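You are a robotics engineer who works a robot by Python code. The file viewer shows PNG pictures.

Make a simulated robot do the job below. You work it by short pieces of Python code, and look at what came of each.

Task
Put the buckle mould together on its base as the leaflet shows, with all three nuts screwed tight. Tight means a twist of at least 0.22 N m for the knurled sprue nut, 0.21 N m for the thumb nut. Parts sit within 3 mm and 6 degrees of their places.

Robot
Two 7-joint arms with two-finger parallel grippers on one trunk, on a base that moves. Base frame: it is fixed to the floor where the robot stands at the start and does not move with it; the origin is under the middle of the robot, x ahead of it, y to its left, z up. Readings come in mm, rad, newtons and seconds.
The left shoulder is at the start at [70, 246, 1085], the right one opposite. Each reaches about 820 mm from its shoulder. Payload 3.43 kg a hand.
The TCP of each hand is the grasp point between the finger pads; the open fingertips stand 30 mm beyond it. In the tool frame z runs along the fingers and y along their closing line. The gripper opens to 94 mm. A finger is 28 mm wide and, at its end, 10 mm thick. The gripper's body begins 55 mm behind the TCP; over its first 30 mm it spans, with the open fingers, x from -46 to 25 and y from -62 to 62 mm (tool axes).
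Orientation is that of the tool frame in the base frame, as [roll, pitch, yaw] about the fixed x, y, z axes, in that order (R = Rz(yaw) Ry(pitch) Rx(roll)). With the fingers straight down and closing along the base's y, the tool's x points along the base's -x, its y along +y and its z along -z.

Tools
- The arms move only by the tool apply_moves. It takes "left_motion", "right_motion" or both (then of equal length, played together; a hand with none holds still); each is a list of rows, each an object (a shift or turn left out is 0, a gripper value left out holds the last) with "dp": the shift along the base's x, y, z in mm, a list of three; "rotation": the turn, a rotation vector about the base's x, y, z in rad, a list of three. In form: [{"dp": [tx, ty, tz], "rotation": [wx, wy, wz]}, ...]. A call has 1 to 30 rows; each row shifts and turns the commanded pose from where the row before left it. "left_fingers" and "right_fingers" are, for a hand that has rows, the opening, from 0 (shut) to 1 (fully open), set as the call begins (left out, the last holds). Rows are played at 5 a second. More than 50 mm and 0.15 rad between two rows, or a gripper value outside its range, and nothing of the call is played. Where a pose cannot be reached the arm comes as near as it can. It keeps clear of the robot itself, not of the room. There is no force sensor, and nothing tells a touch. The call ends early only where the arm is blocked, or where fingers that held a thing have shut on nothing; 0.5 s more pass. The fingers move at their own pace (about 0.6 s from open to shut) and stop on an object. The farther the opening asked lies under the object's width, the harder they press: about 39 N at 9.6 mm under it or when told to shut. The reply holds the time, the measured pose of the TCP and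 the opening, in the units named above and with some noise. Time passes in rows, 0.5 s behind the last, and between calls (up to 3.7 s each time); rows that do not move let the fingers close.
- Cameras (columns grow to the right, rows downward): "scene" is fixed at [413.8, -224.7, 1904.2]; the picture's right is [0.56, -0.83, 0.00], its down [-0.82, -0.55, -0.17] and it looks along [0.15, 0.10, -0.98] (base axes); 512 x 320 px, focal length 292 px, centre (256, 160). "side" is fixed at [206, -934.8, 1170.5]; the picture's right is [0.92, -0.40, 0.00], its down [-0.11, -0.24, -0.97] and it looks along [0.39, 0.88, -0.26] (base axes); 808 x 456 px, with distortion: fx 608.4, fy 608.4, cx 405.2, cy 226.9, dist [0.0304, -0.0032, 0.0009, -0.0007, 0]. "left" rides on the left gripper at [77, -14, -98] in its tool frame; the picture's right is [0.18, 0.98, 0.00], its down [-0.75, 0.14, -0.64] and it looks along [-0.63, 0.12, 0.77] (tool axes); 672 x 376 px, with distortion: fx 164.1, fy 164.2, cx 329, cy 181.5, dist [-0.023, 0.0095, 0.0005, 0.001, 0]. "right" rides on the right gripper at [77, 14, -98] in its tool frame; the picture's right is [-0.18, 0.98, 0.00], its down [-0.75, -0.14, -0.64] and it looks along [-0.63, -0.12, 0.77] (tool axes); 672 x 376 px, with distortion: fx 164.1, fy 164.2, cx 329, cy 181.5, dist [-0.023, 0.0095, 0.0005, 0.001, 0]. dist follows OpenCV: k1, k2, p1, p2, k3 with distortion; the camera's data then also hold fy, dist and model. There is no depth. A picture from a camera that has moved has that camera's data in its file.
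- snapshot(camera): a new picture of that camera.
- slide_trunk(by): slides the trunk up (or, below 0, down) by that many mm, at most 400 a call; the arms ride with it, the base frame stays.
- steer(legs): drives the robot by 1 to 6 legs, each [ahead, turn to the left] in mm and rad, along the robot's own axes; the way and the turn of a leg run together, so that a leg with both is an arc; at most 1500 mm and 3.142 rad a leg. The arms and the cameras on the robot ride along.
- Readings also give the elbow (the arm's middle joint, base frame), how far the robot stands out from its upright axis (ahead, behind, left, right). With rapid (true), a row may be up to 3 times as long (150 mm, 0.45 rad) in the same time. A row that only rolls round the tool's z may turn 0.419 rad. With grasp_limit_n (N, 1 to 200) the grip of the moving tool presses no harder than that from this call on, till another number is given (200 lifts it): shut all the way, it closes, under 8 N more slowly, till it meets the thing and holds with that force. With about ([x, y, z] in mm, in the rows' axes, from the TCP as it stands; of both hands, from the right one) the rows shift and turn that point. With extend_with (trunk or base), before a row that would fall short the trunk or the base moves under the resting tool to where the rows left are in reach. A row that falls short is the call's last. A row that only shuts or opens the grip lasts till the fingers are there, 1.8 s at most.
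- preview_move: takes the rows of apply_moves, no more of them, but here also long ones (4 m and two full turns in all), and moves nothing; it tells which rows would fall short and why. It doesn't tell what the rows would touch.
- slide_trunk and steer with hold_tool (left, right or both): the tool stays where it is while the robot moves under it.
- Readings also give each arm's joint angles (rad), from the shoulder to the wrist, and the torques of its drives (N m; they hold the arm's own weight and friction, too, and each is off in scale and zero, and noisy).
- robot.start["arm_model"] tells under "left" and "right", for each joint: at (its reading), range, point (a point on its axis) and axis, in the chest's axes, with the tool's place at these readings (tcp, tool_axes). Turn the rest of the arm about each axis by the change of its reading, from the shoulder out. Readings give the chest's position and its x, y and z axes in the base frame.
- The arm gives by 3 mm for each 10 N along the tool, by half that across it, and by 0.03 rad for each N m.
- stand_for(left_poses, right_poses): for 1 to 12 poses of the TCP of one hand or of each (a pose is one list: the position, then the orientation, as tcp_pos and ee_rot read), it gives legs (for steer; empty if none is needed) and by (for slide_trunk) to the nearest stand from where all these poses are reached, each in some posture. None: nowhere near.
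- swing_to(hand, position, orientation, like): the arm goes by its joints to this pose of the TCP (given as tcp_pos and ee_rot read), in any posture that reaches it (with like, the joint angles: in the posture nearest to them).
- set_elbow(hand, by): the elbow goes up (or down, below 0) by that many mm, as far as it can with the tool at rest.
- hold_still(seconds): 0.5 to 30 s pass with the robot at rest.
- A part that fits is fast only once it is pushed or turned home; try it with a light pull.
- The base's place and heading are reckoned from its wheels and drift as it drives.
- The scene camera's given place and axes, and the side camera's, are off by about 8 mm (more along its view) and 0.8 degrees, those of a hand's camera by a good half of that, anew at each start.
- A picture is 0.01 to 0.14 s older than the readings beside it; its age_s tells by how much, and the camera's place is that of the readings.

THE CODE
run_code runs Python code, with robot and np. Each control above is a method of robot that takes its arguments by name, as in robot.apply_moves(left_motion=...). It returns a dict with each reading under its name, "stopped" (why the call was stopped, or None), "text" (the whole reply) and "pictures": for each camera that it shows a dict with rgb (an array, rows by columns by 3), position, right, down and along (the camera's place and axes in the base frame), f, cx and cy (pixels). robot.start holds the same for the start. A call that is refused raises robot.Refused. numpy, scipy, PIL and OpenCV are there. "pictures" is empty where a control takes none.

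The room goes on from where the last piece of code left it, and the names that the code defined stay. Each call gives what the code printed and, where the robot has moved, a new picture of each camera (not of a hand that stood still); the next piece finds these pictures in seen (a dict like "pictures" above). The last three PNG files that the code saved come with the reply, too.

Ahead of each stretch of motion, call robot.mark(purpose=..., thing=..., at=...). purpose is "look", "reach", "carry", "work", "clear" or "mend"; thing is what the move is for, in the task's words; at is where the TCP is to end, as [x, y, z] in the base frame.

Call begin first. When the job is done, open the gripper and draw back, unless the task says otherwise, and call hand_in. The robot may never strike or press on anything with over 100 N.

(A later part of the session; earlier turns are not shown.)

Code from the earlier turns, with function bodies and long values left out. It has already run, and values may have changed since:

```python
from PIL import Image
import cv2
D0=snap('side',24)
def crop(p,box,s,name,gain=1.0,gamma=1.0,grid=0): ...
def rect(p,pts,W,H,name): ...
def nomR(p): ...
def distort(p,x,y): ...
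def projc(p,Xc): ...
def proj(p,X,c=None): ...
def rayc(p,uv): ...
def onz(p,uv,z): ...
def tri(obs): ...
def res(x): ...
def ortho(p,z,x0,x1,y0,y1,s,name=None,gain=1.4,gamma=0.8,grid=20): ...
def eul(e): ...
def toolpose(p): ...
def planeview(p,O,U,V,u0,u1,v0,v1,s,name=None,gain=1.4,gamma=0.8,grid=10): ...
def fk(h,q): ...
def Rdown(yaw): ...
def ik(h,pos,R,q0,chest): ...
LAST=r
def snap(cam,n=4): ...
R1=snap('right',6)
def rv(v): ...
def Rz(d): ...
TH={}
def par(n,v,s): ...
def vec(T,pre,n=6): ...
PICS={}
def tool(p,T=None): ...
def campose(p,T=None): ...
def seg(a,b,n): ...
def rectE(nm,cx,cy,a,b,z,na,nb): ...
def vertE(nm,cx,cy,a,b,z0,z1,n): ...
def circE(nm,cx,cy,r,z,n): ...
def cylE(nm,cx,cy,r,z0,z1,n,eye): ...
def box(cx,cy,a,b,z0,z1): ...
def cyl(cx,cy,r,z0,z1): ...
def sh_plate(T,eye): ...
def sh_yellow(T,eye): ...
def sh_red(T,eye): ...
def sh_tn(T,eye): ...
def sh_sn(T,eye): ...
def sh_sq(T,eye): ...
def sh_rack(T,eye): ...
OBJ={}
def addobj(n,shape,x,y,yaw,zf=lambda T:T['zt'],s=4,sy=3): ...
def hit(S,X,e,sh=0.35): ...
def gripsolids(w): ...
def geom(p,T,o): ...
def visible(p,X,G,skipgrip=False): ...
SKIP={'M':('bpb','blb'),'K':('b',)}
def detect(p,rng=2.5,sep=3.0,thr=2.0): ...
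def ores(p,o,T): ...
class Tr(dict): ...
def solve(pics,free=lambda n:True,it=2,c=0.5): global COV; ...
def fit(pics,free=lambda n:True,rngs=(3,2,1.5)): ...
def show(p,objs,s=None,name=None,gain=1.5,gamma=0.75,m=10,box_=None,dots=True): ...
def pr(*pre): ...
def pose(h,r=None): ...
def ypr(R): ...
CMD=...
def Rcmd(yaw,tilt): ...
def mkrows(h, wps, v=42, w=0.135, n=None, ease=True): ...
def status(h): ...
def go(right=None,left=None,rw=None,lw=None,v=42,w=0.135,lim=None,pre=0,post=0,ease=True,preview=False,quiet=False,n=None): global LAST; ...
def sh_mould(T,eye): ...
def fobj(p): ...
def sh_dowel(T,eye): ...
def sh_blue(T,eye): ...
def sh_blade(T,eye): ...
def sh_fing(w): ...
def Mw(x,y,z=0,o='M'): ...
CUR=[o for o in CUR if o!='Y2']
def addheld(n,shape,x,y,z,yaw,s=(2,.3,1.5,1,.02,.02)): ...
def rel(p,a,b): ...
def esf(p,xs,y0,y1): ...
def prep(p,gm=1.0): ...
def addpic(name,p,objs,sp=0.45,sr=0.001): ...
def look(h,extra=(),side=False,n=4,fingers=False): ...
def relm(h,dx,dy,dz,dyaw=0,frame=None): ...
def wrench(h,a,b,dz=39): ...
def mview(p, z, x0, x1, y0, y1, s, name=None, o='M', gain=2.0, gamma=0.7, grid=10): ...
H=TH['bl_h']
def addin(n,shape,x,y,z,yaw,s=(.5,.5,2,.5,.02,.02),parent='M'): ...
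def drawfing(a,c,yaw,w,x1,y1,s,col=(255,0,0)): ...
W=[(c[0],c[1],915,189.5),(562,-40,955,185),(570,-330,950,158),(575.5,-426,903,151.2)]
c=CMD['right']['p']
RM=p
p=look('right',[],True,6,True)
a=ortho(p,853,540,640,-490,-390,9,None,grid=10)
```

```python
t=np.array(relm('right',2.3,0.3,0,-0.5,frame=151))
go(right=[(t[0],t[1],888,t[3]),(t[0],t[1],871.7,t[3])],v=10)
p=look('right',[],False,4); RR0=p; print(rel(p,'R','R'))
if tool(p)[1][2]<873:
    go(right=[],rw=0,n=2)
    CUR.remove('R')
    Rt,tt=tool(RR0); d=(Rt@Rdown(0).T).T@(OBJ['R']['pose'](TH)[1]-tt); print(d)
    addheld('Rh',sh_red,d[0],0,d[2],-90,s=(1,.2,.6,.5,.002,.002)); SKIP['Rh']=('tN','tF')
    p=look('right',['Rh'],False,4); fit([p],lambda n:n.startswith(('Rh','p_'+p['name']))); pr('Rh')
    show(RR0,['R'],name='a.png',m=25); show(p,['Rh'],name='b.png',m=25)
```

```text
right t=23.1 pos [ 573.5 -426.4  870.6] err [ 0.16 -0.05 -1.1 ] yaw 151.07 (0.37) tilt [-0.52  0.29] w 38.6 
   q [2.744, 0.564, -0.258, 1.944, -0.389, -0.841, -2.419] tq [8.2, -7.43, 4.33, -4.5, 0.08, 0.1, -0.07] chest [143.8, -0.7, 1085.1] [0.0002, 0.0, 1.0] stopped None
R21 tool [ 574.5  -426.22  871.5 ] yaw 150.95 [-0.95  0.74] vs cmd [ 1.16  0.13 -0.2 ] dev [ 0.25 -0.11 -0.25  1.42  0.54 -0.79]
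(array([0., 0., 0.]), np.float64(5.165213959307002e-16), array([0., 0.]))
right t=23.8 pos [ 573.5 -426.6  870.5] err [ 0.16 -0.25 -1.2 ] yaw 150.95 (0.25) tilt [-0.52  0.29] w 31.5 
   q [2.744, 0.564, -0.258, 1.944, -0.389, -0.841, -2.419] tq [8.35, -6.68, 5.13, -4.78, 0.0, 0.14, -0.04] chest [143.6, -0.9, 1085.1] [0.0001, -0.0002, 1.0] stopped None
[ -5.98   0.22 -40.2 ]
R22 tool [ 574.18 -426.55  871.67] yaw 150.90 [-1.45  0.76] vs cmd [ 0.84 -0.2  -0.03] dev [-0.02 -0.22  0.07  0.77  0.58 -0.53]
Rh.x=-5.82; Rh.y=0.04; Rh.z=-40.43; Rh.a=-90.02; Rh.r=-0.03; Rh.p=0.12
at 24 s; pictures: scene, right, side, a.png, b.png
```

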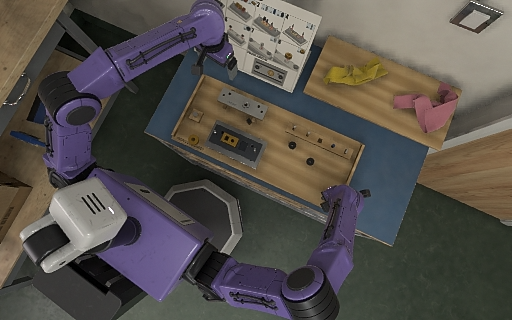

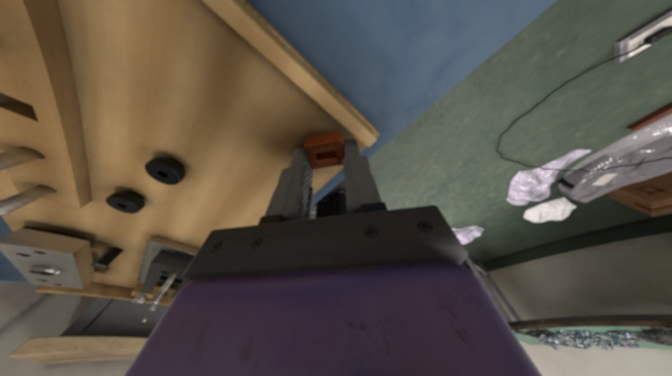

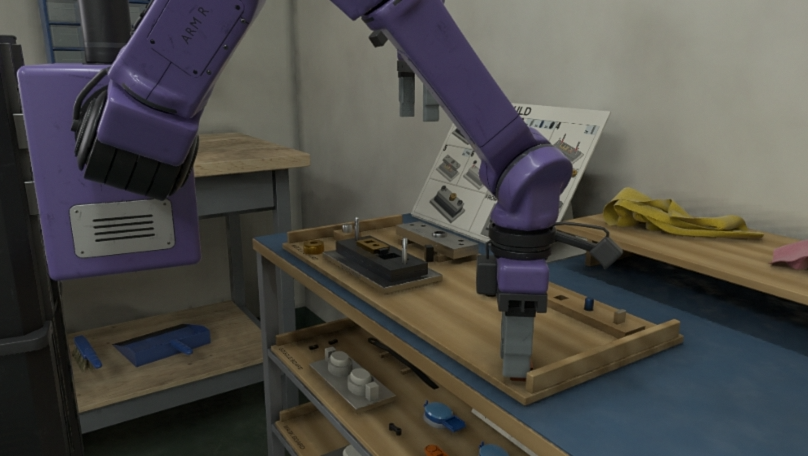

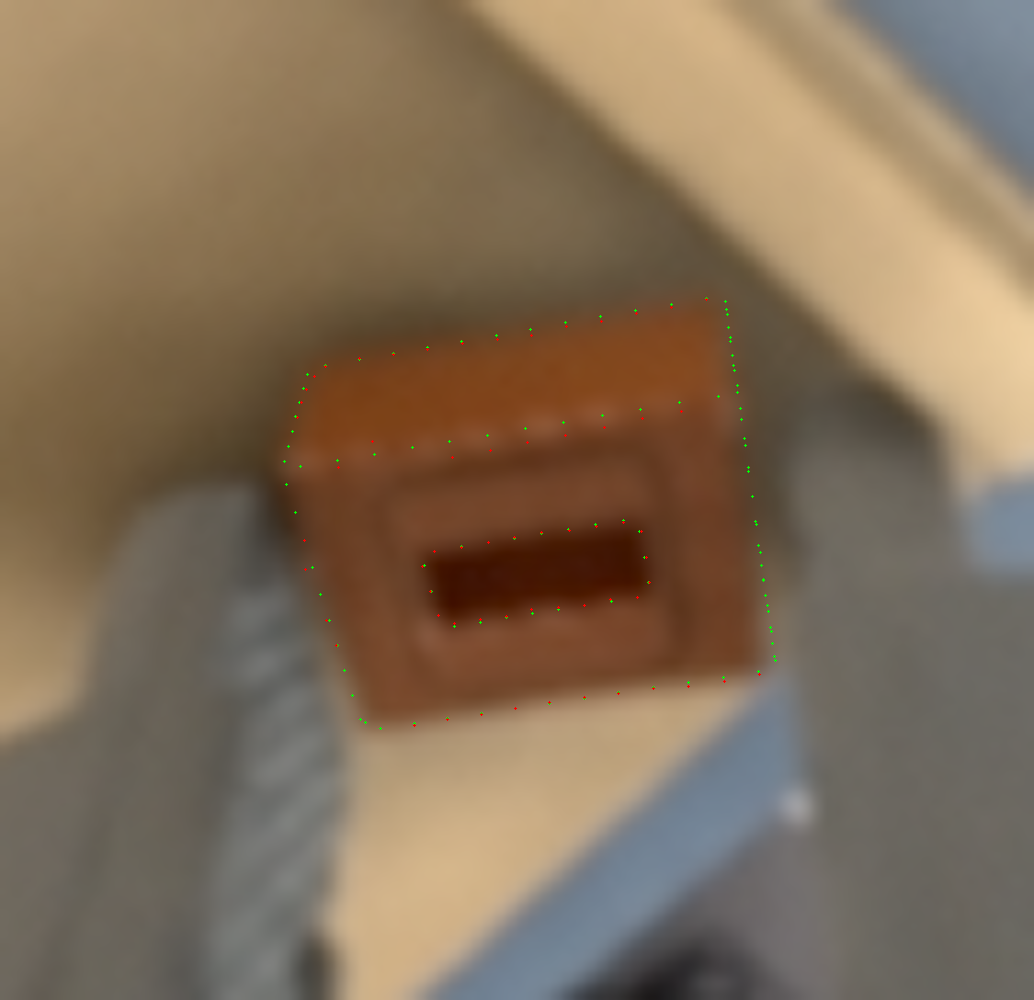

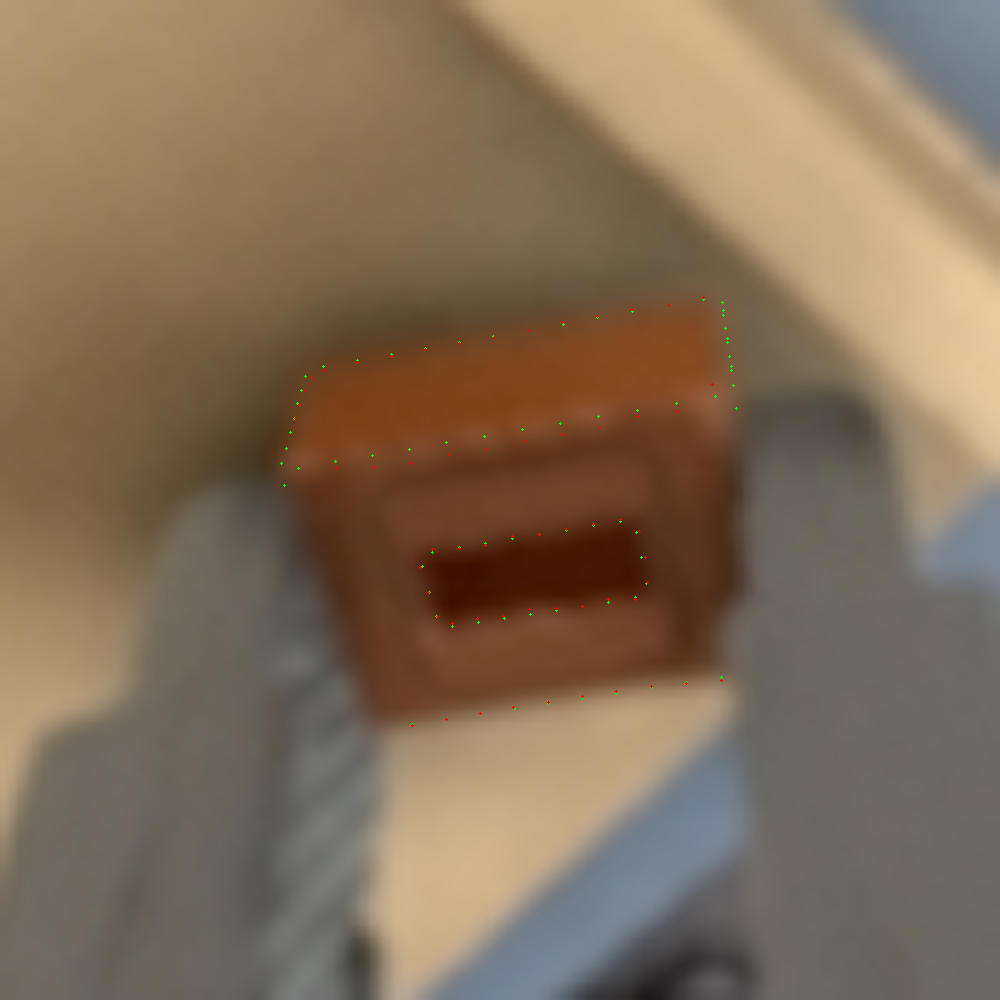

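```python
def aim(held,x,y,z,hyaw,o='M'):
    # TCP that puts the held part's origin at (x,y,z) of frame o, hand yaw hyaw (absolute)
    return Mw(x,y,z,o)-Rz(hyaw)@np.array([TH[held+'.'+k] for k in 'xyz'])
hy=TH['M.a']+90; t=aim('Rh',0,-31.1,45,hy)-[0.9,0,0]; print(t)
c=CMD['right']['p']
robot.mark(purpose='carry',thing='red insert',at=[t[0],t[1],894])
go(right=[(c[0],c[1]+1,900,150.7),(572,-380,950,143),(570,-130,962,103),(t[0],t[1]-4,952,hy),(t[0],t[1],935,hy),(*t,hy)],post=1)
p=look('right',['Rh'],True,6); fit([p,p['side']],lambda n:n.startswith(('Rh','p_'+p['name'])),(2,1.5)); pr('Rh'); print(rel(p,'Rh','M'))
show(p,['M'],name='a.png',m=10,gain=1.8); show(p['side'],['M','Rh'],name='b.png',m=10,gain=2.2)
```

```text
[568.17 -60.66 916.73]
right t=26.7 pos [567.1 -60.7 916.2] err [-1.07 -0.04 -0.53] yaw 99.67 (0.19) tilt [0.72 1.74] w 31.5 
   q [2.717, -0.155, 0.464, 1.957, 0.143, -0.866, -0.965] tq [8.4, 5.44, 0.96, -6.07, 0.12, -0.1, -0.07] chest [143.0, -0.1, 1084.9] [0.0002, -0.0002, 1.0] stopped None
R23 tool [567.68 -60.88 915.99] yaw 99.61 [0.35 1.03] vs cmd [-0.49 -0.22 -0.74] dev [-0.1  -0.46 -0.09  0.82 -0.62 -0.84]
Rh.x=-6.48; Rh.y=0.10; Rh.z=-39.99; Rh.a=-89.98; Rh.r=-0.14; Rh.p=-0.29
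(array([ -1.48, -31.73,  44.71]), np.float64(0.15029355957112683), array([0.81, 0.87]))
at 27 s; pictures: scene, right, side, a.png, b.png
```

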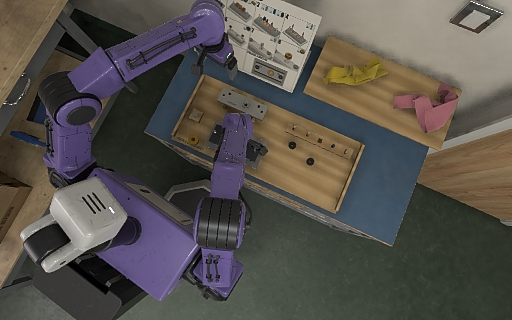

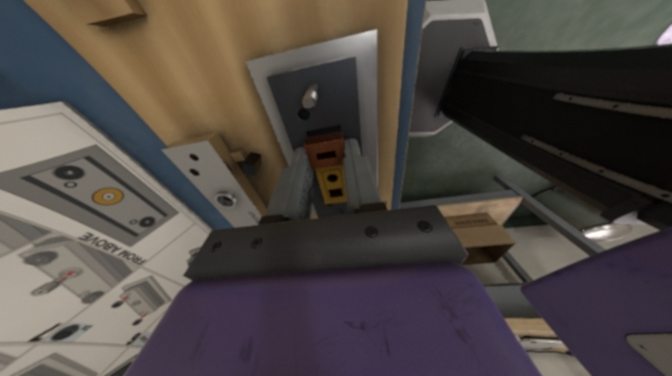

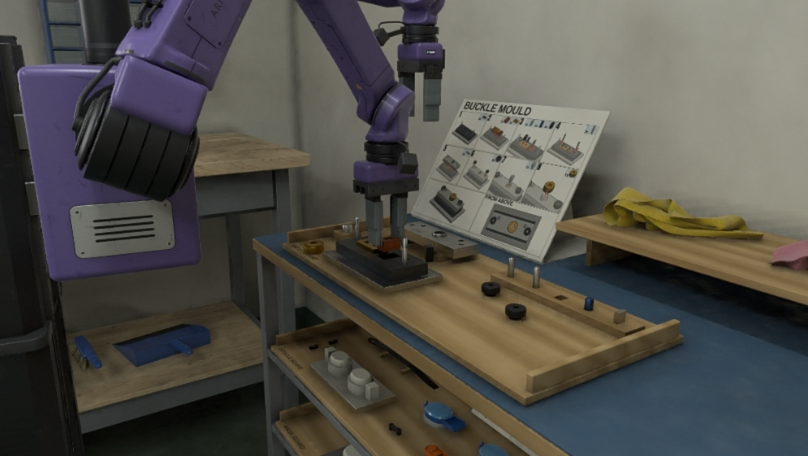

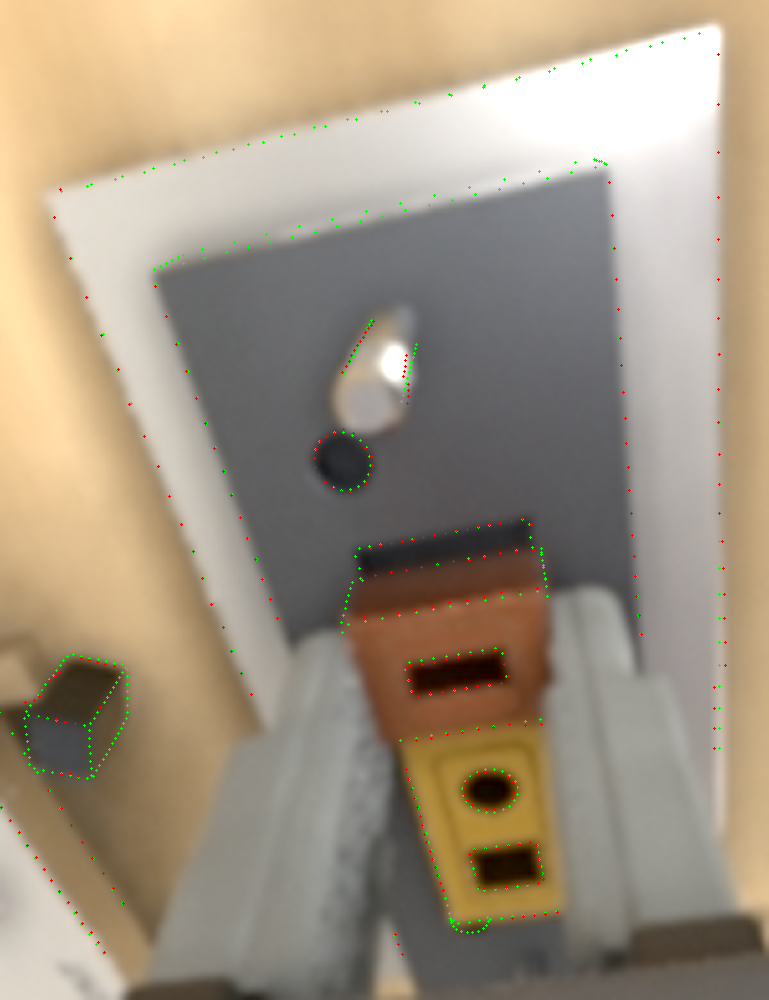

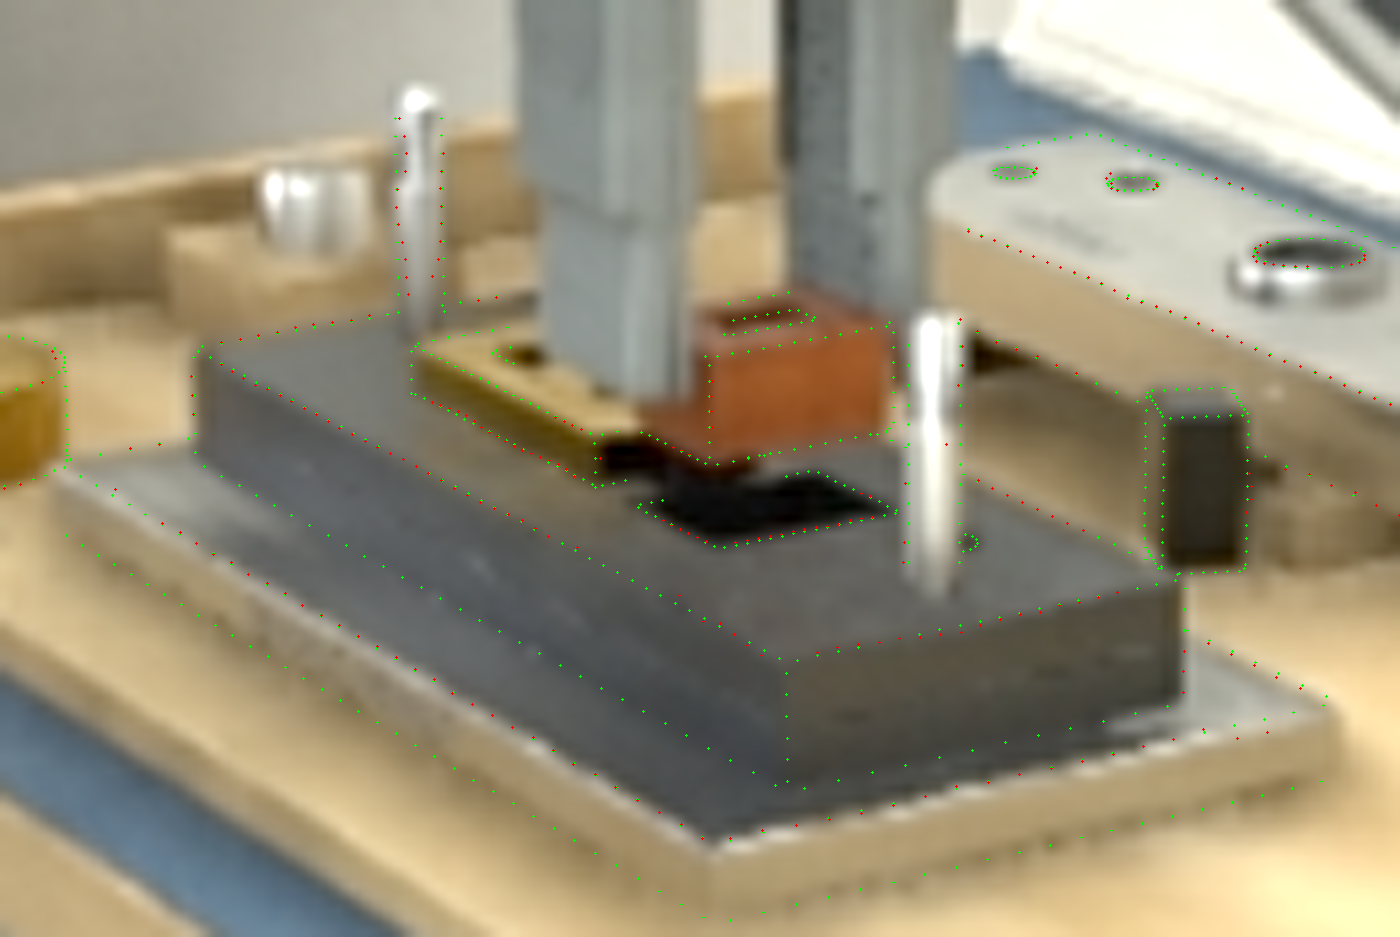

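```python
fit(list(PICS.values()),rngs=(1.5,1.5)); pr('c_r','zt','M.','pk','r_','y_h','Rh'); e=rel(p,'Rh','M'); print(e)
go(right=[relm('right',-e[0][0],-31.2-e[0][1],-3,-e[1]),relm('right',-e[0][0],-31.2-e[0][1],33.3-e[0][2],-e[1])],v=6,post=1)
p=look('right',['Rh'],True,4); print(rel(p,'Rh','M'))
show(p,['Rh'],name='a.png',m=25,gain=1.8); show(p['side'],['M','Rh'],name='b.png',m=10,gain=2.2)
```

```text
c_right0=2.46; c_right1=-0.94; c_right2=2.21; c_right3=0.45; c_right4=-7.78; c_right5=-2.96; zt=831.30; pk_a=32.43; pk1_y=21.82; pk1_b=58.46; pk2_y=-31.01; pk2_b=24.56; pk_d=12.00; y_h=16.65; r_a=32.53; r_b=23.25; r_sa=16.06; r_sb=6.46; r_sy=0.03; r_sx=0.06; M.x=564.94; M.y=-35.66; M.a=9.50; Rh.x=-6.32; Rh.y=0.09; Rh.z=-40.12; Rh.a=-89.98; Rh.r=-0.10; Rh.p=-0.06
(array([ -1.49, -31.48,  44.57]), np.float64(0.13636149089002986), array([0.23, 1.39]))
right t=27.7 pos [569.6 -60.  905.5] err [0.01 0.14 0.04] yaw 99.67 (0.33) tilt [0.38 3.71] w 31.5 
   q [2.69, -0.166, 0.457, 1.948, 0.133, -0.838, -0.972] tq [8.77, 4.79, 1.56, -5.77, 0.07, 0.05, 0.02] chest [143.1, 0.1, 1084.9] [0.0003, 0.0001, 1.0] stopped None
R24 tool [569.94 -60.01 905.37] yaw 99.61 [0.68 2.92] vs cmd [ 0.35  0.13 -0.09] dev [-0.08 -0.03  0.22  0.37 -0.87 -1.2 ]
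(array([  0.73, -31.12,  33.95]), np.float64(0.14050993602221065), array([1.21, 2.67]))
at 28 s; pictures: scene, right, side, a.png, b.png
```

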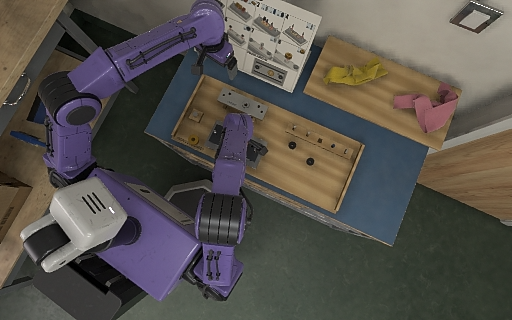

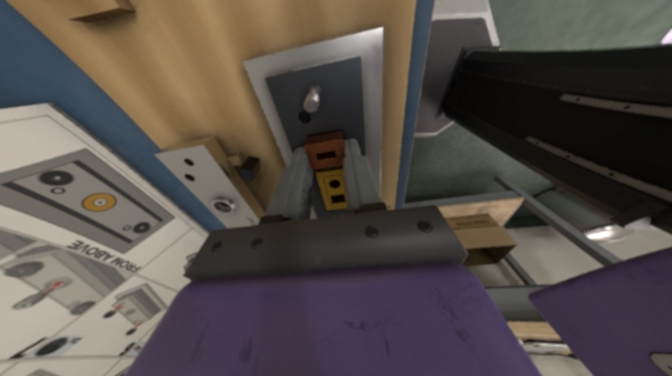

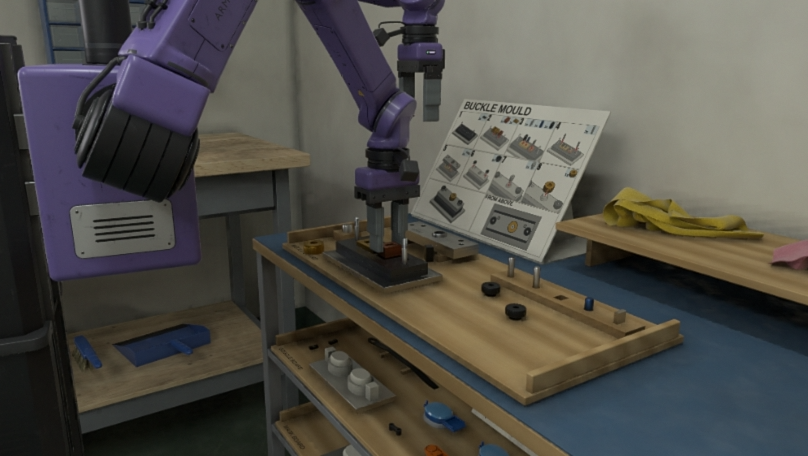

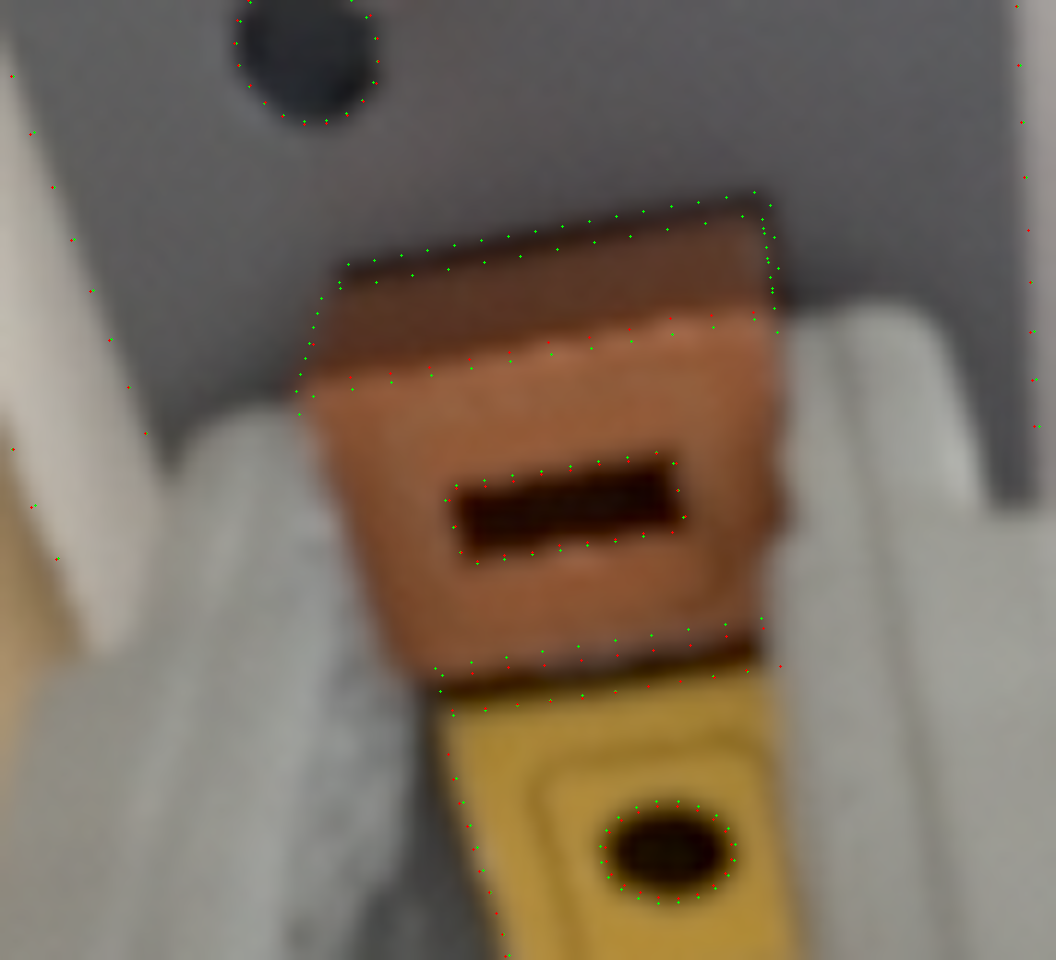

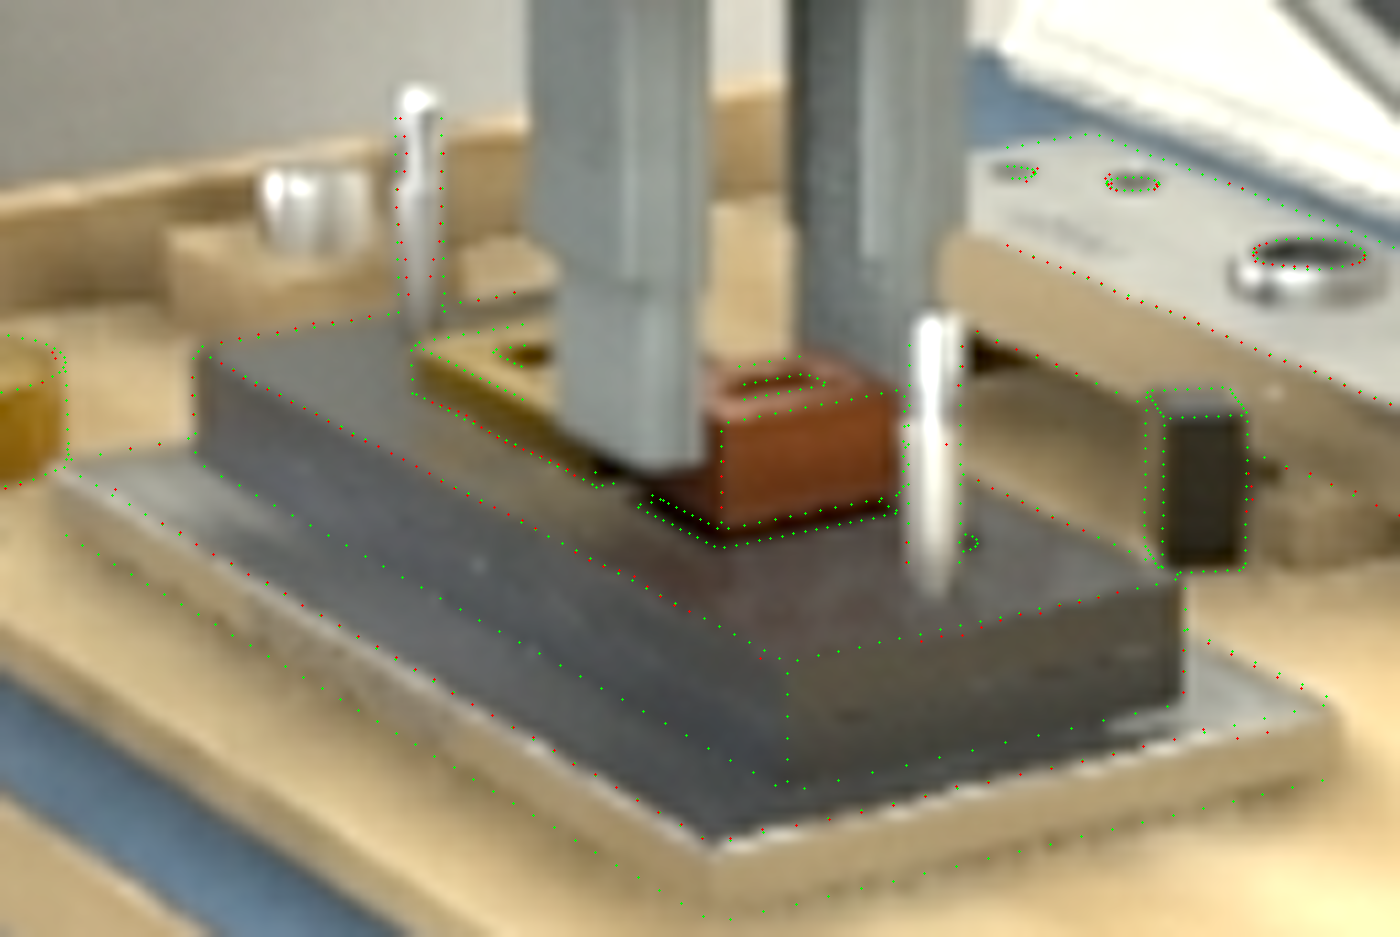

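```python
FREE=LAST
go(right=[relm('right',-0.7,0.1,-1.5),relm('right',-0.7,0.1,-13.5)],v=4)
print(wrench('right',FREE,LAST))
p=look('right',['Rh'],True,4); print(rel(p,'Rh','M'))
show(p,['Rh'],name='a.png',m=25,gain=1.8); show(p['side'],['M','Rh'],name='b.png',m=10,gain=2.2)
```

```text
right t=29.0 pos [569.3 -59.7 901.7] err [0.41 0.45 9.74] yaw 99.21 (-0.13) tilt [  1.19 -13.58] w 31.6 
   q [2.681, -0.18, 0.454, 1.951, 0.122, -0.806, -0.969] tq [2.62, 0.95, 0.87, -1.99, 0.13, 0.76, -0.02] chest [141.4, 0.0, 1085.3] [-0.0027, 0.0, 1.0] stopped None
[-2.43 -0.69 21.11 -0.29  0.18 -0.01]
R25 tool [569.   -59.62 901.26] yaw 99.10 [ -0.29 -13.7 ] vs cmd [0.11 0.53 9.3 ] dev [-0.3  -0.3   0.01  0.01  0.1  -1.79]
(array([  0.45, -30.73,  29.87]), np.float64(-0.3699453323773161), array([ -2.5 , -13.56]))
at 29 s; pictures: scene, right, left, side, a.png, b.png
```

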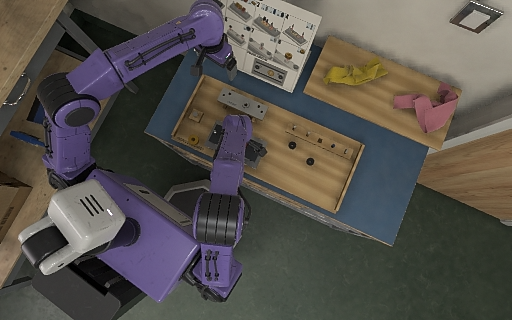

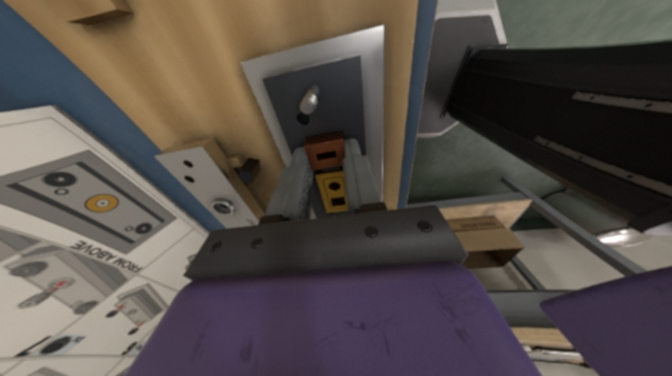

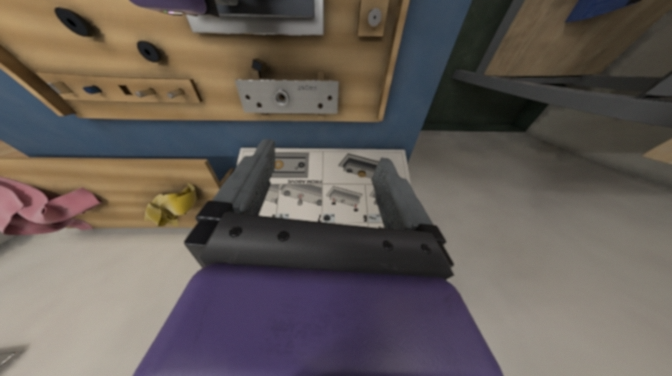

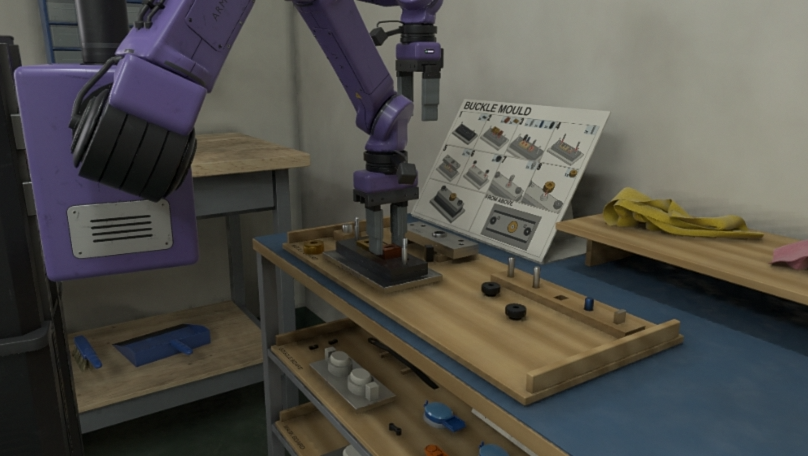

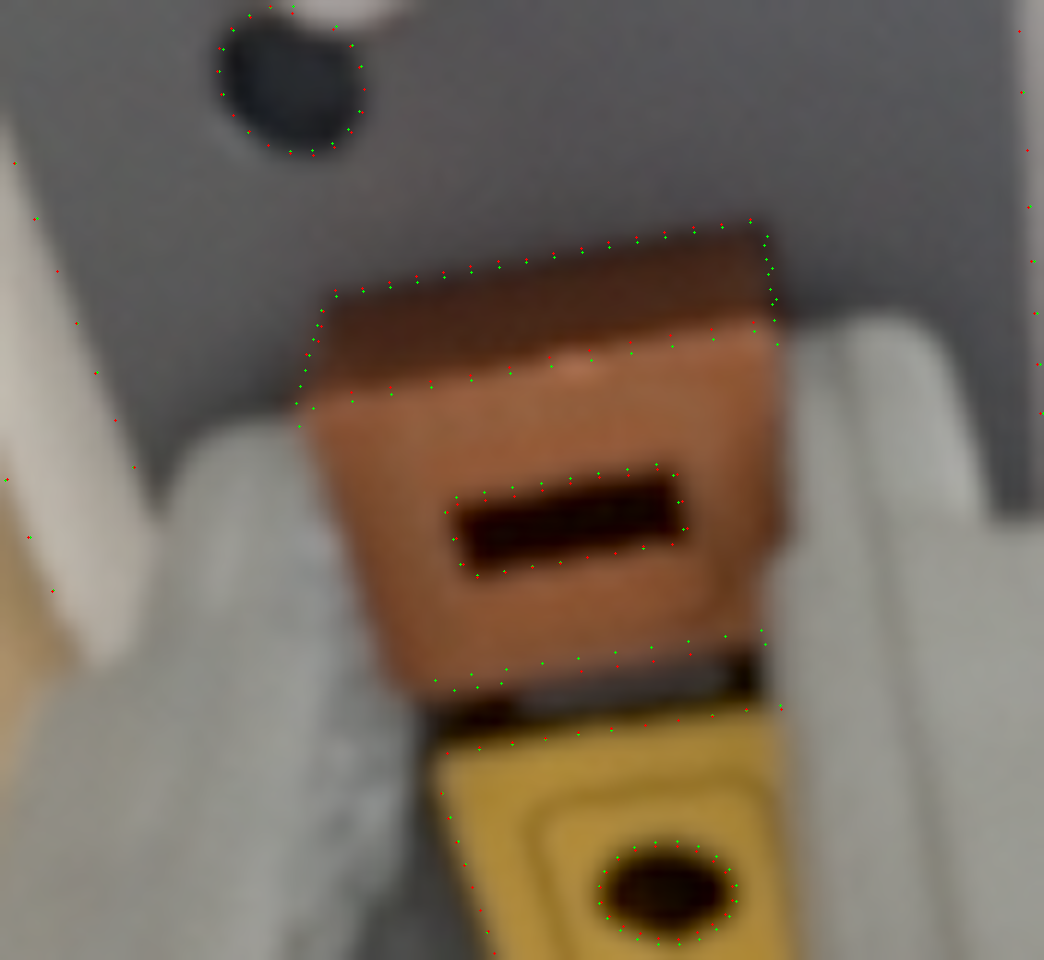

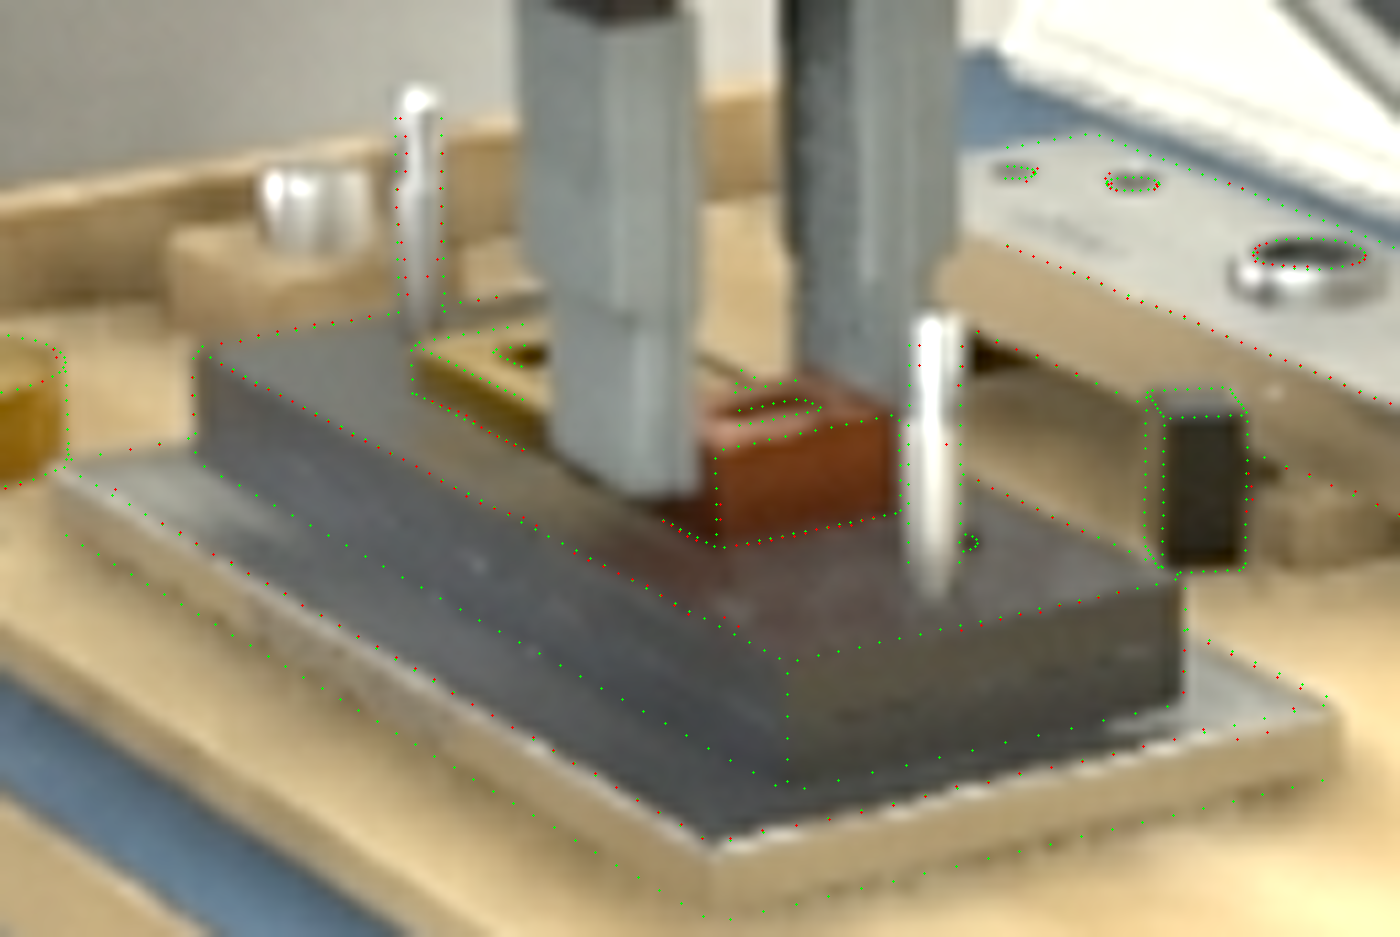

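```python
robot.mark(purpose='work',thing='red insert',at=[568.5,-60,894])
go(right=[relm('right',-0.5,0,7.5),relm('right',-1.6,0,7.5),relm('right',-1.6,0,6.5),relm('right',-1.0,0,4.5)],v=2.2,ease=False)
print(wrench('right',FREE,LAST))
p=look('right',['Rh'],False,4); print(rel(p,'Rh','M'))
```

```text
right t=30.6 pos [569.4 -59.7 901.7] err [1.5  0.62 5.24] yaw 99.21 (-0.13) tilt [-0.44 -9.79] w 31.5 
   q [2.684, -0.176, 0.456, 1.955, 0.124, -0.812, -0.967] tq [4.86, 3.89, 0.56, -2.55, 0.06, 0.04, -0.07] chest [142.5, -0.1, 1085.5] [-0.0009, 0.0, 1.0] stopped None
[ 0.34  2.66 11.23 -0.64  0.06 -0.07]
R26 tool [569.1  -59.55 901.21] yaw 99.11 [-0.95 -8.59] vs cmd [1.2  0.77 4.74] dev [ 0.06 -0.03 -0.11  0.54  0.32 -1.68]
(array([  0.36, -30.67,  29.81]), np.float64(-0.35983916049270465), array([-2.3 , -8.42]))
at 31 s; pictures: scene, side
```

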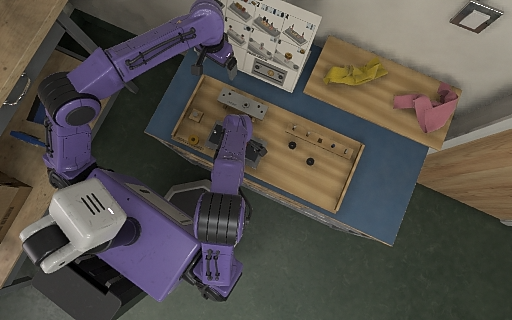

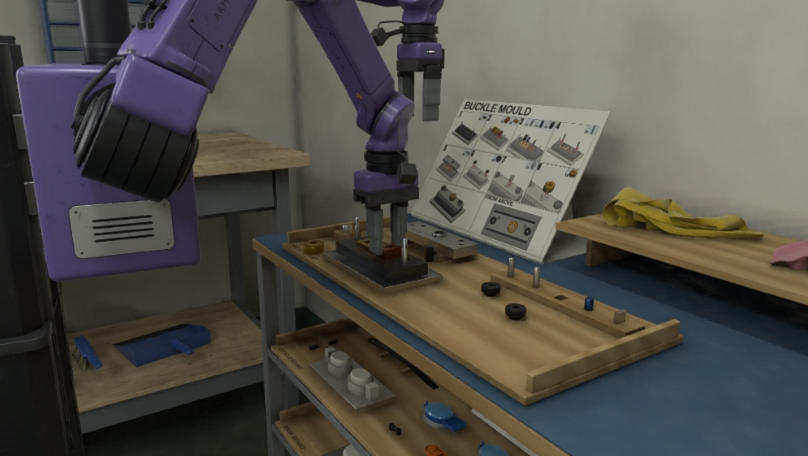

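```python
addheld('Rh2',sh_red,TH['Rh.x'],0.09,TH['Rh.z'],-90,s=(1,.2,.6,.5,.01,.05)); SKIP['Rh2']=('tN','tF')
p['objs']=[o if o!='Rh' else 'Rh2' for o in p['objs']]; PICS['R25']['objs']=list(p['objs']); PICS['D25']['objs']=list(p['objs'])
fit([p,PICS['R25'],PICS['D25']],lambda n:n.startswith('Rh2'),(2,1.5)); pr('Rh'); e=rel(p,'Rh2','M'); print(e)
A=[mview(RM,H,-25,25,-55,5,10,gain=1.5),mview(PICS['R23'],H,-25,25,-55,5,10,gain=3),mview(p,H,-25,25,-55,5,10,gain=3),mview(p,e[0][2]+TH['y_h'],-25,25,-55,5,10,gain=2)]
Image.fromarray(np.vstack([np.hstack(A[:2]),np.hstack(A[2:])])).save('a.png')
Image.fromarray(np.hstack([mview(RR0,TH['y_h'],-25,25,-25,25,12,o='R',gain=2.5),mview(PICS['R20'],TH['y_h'],-25,25,-25,25,12,o='R',gain=2.5)])).save('b.png')
```

```text
Rh.x=-6.32; Rh.y=0.09; Rh.z=-40.12; Rh.a=-89.98; Rh.r=-0.10; Rh.p=-0.06; Rh2.x=-5.38; Rh2.y=0.20; Rh2.z=-39.50; Rh2.a=-89.84; Rh2.r=-6.06; Rh2.p=-0.08
(array([  0.26, -29.73,  30.42]), np.float64(-0.23333277747934925), array([ 72.58, -14.85]))
at 31 s; pictures: a.png, b.png
```

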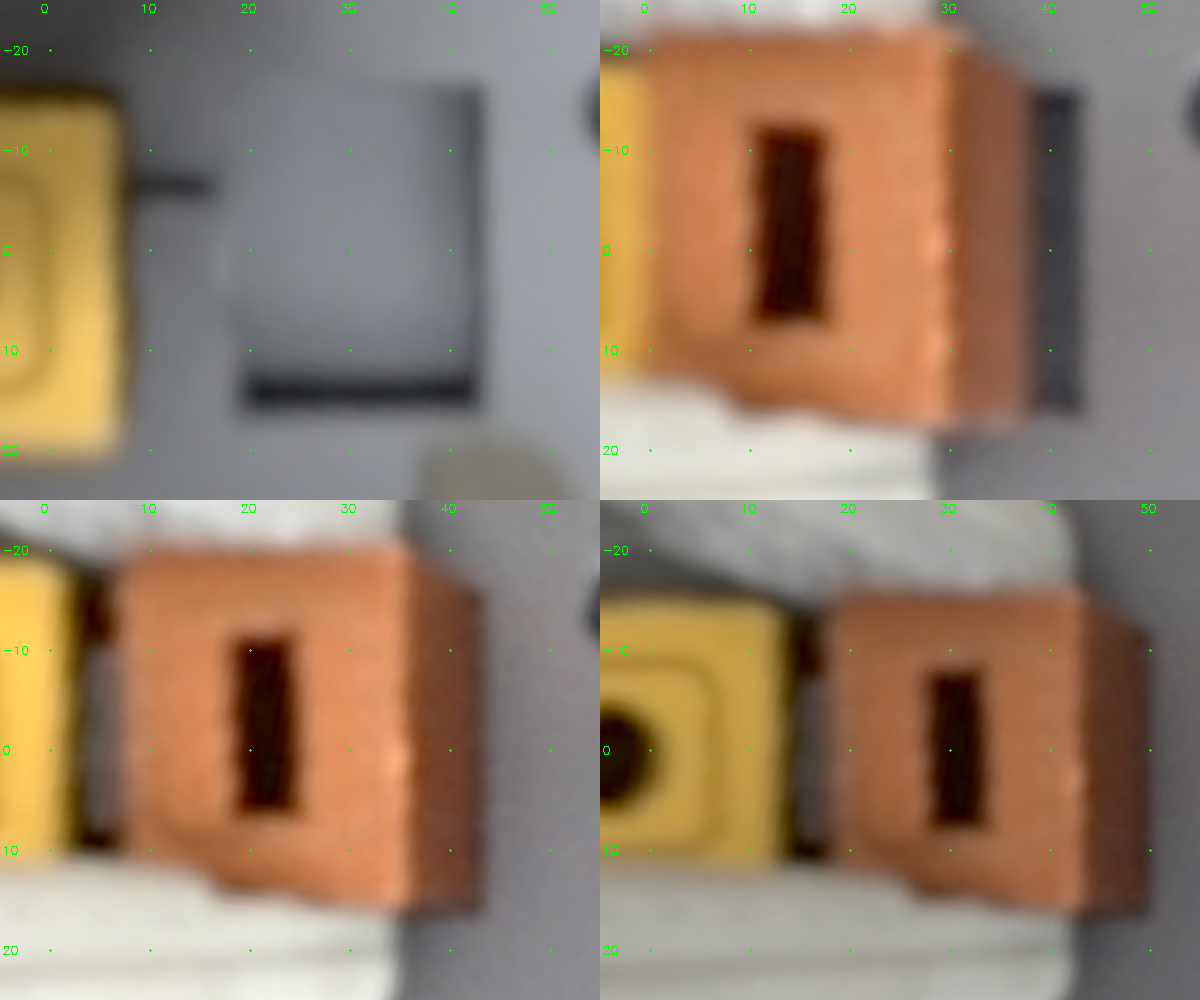

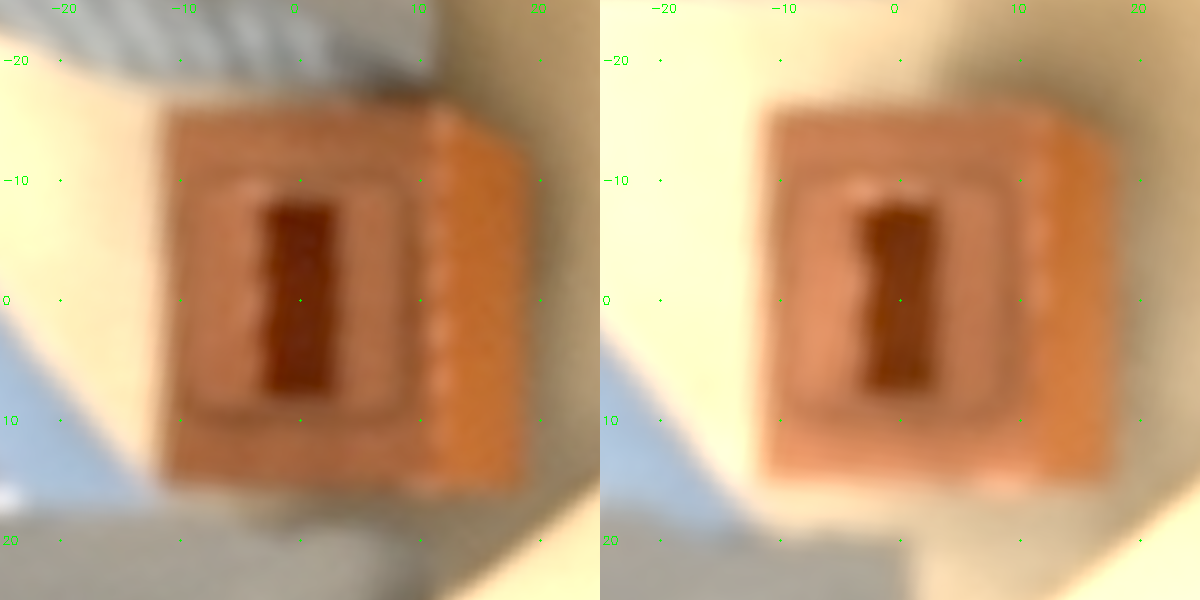

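```python
for k in ('R25','D25','R26'): PICS[k]['objs']=[o for o in PICS[k]['objs']]; PICS[k]['skip']={'Rh2':('',)}
go(right=[relm('right',0.3,0.2,4.2)],v=5,ease=False,post=1)
p=look('right',['Rh'],False,3); p['skip']={'Rh':('',)}; print(rel(p,'Rh','M'))
go(right=[],rw=35.5,n=1)
addin('Rm',sh_red,0,-31,22.7,0,s=(.5,.5,4,.5,.02,.02))
q=snap('right',4); d=snap('side',4)
crop(q,(280,100,380,200),9,'a.png',2,0.7); crop(d,(330,215,440,290),12,'b.png',2.5,0.7)
```

```text
right t=31.1 pos [569.4 -59.6 901.8] err [1.24 0.47 1.14] yaw 99.21 (-0.13) tilt [ 0.09 -0.59] w 31.5 
   q [2.684, -0.173, 0.457, 1.953, 0.126, -0.82, -0.965] tq [7.34, 4.92, 1.51, -4.5, 0.19, -0.26, -0.01] chest [143.2, -1.1, 1083.8] [0.0005, -0.0001, 1.0] stopped None
R27 tool [569.18 -59.48 901.29] yaw 99.12 [-0.08 -1.69] vs cmd [1.02 0.59 0.63] dev [ 0.   -0.47  0.3   0.05 -0.25 -1.27]
(array([  0.19, -30.54,  29.88]), np.float64(-0.35018598499855463), array([-0.31, -1.76]))
right t=31.7 pos [567.2 -58.1 900.5] err [-0.96  1.97 -0.16] yaw 99.38 (0.04) tilt [-0.42  2.56] w 35.9 
   q [2.681, -0.175, 0.457, 1.953, 0.126, -0.82, -0.965] tq [8.77, 5.08, 1.12, -5.05, 0.05, -0.11, 0.01] chest [142.8, -1.0, 1083.9] [0.0001, 0.0, 1.0] stopped None
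at 32 s; pictures: scene, right, side, a.png, b.png
```

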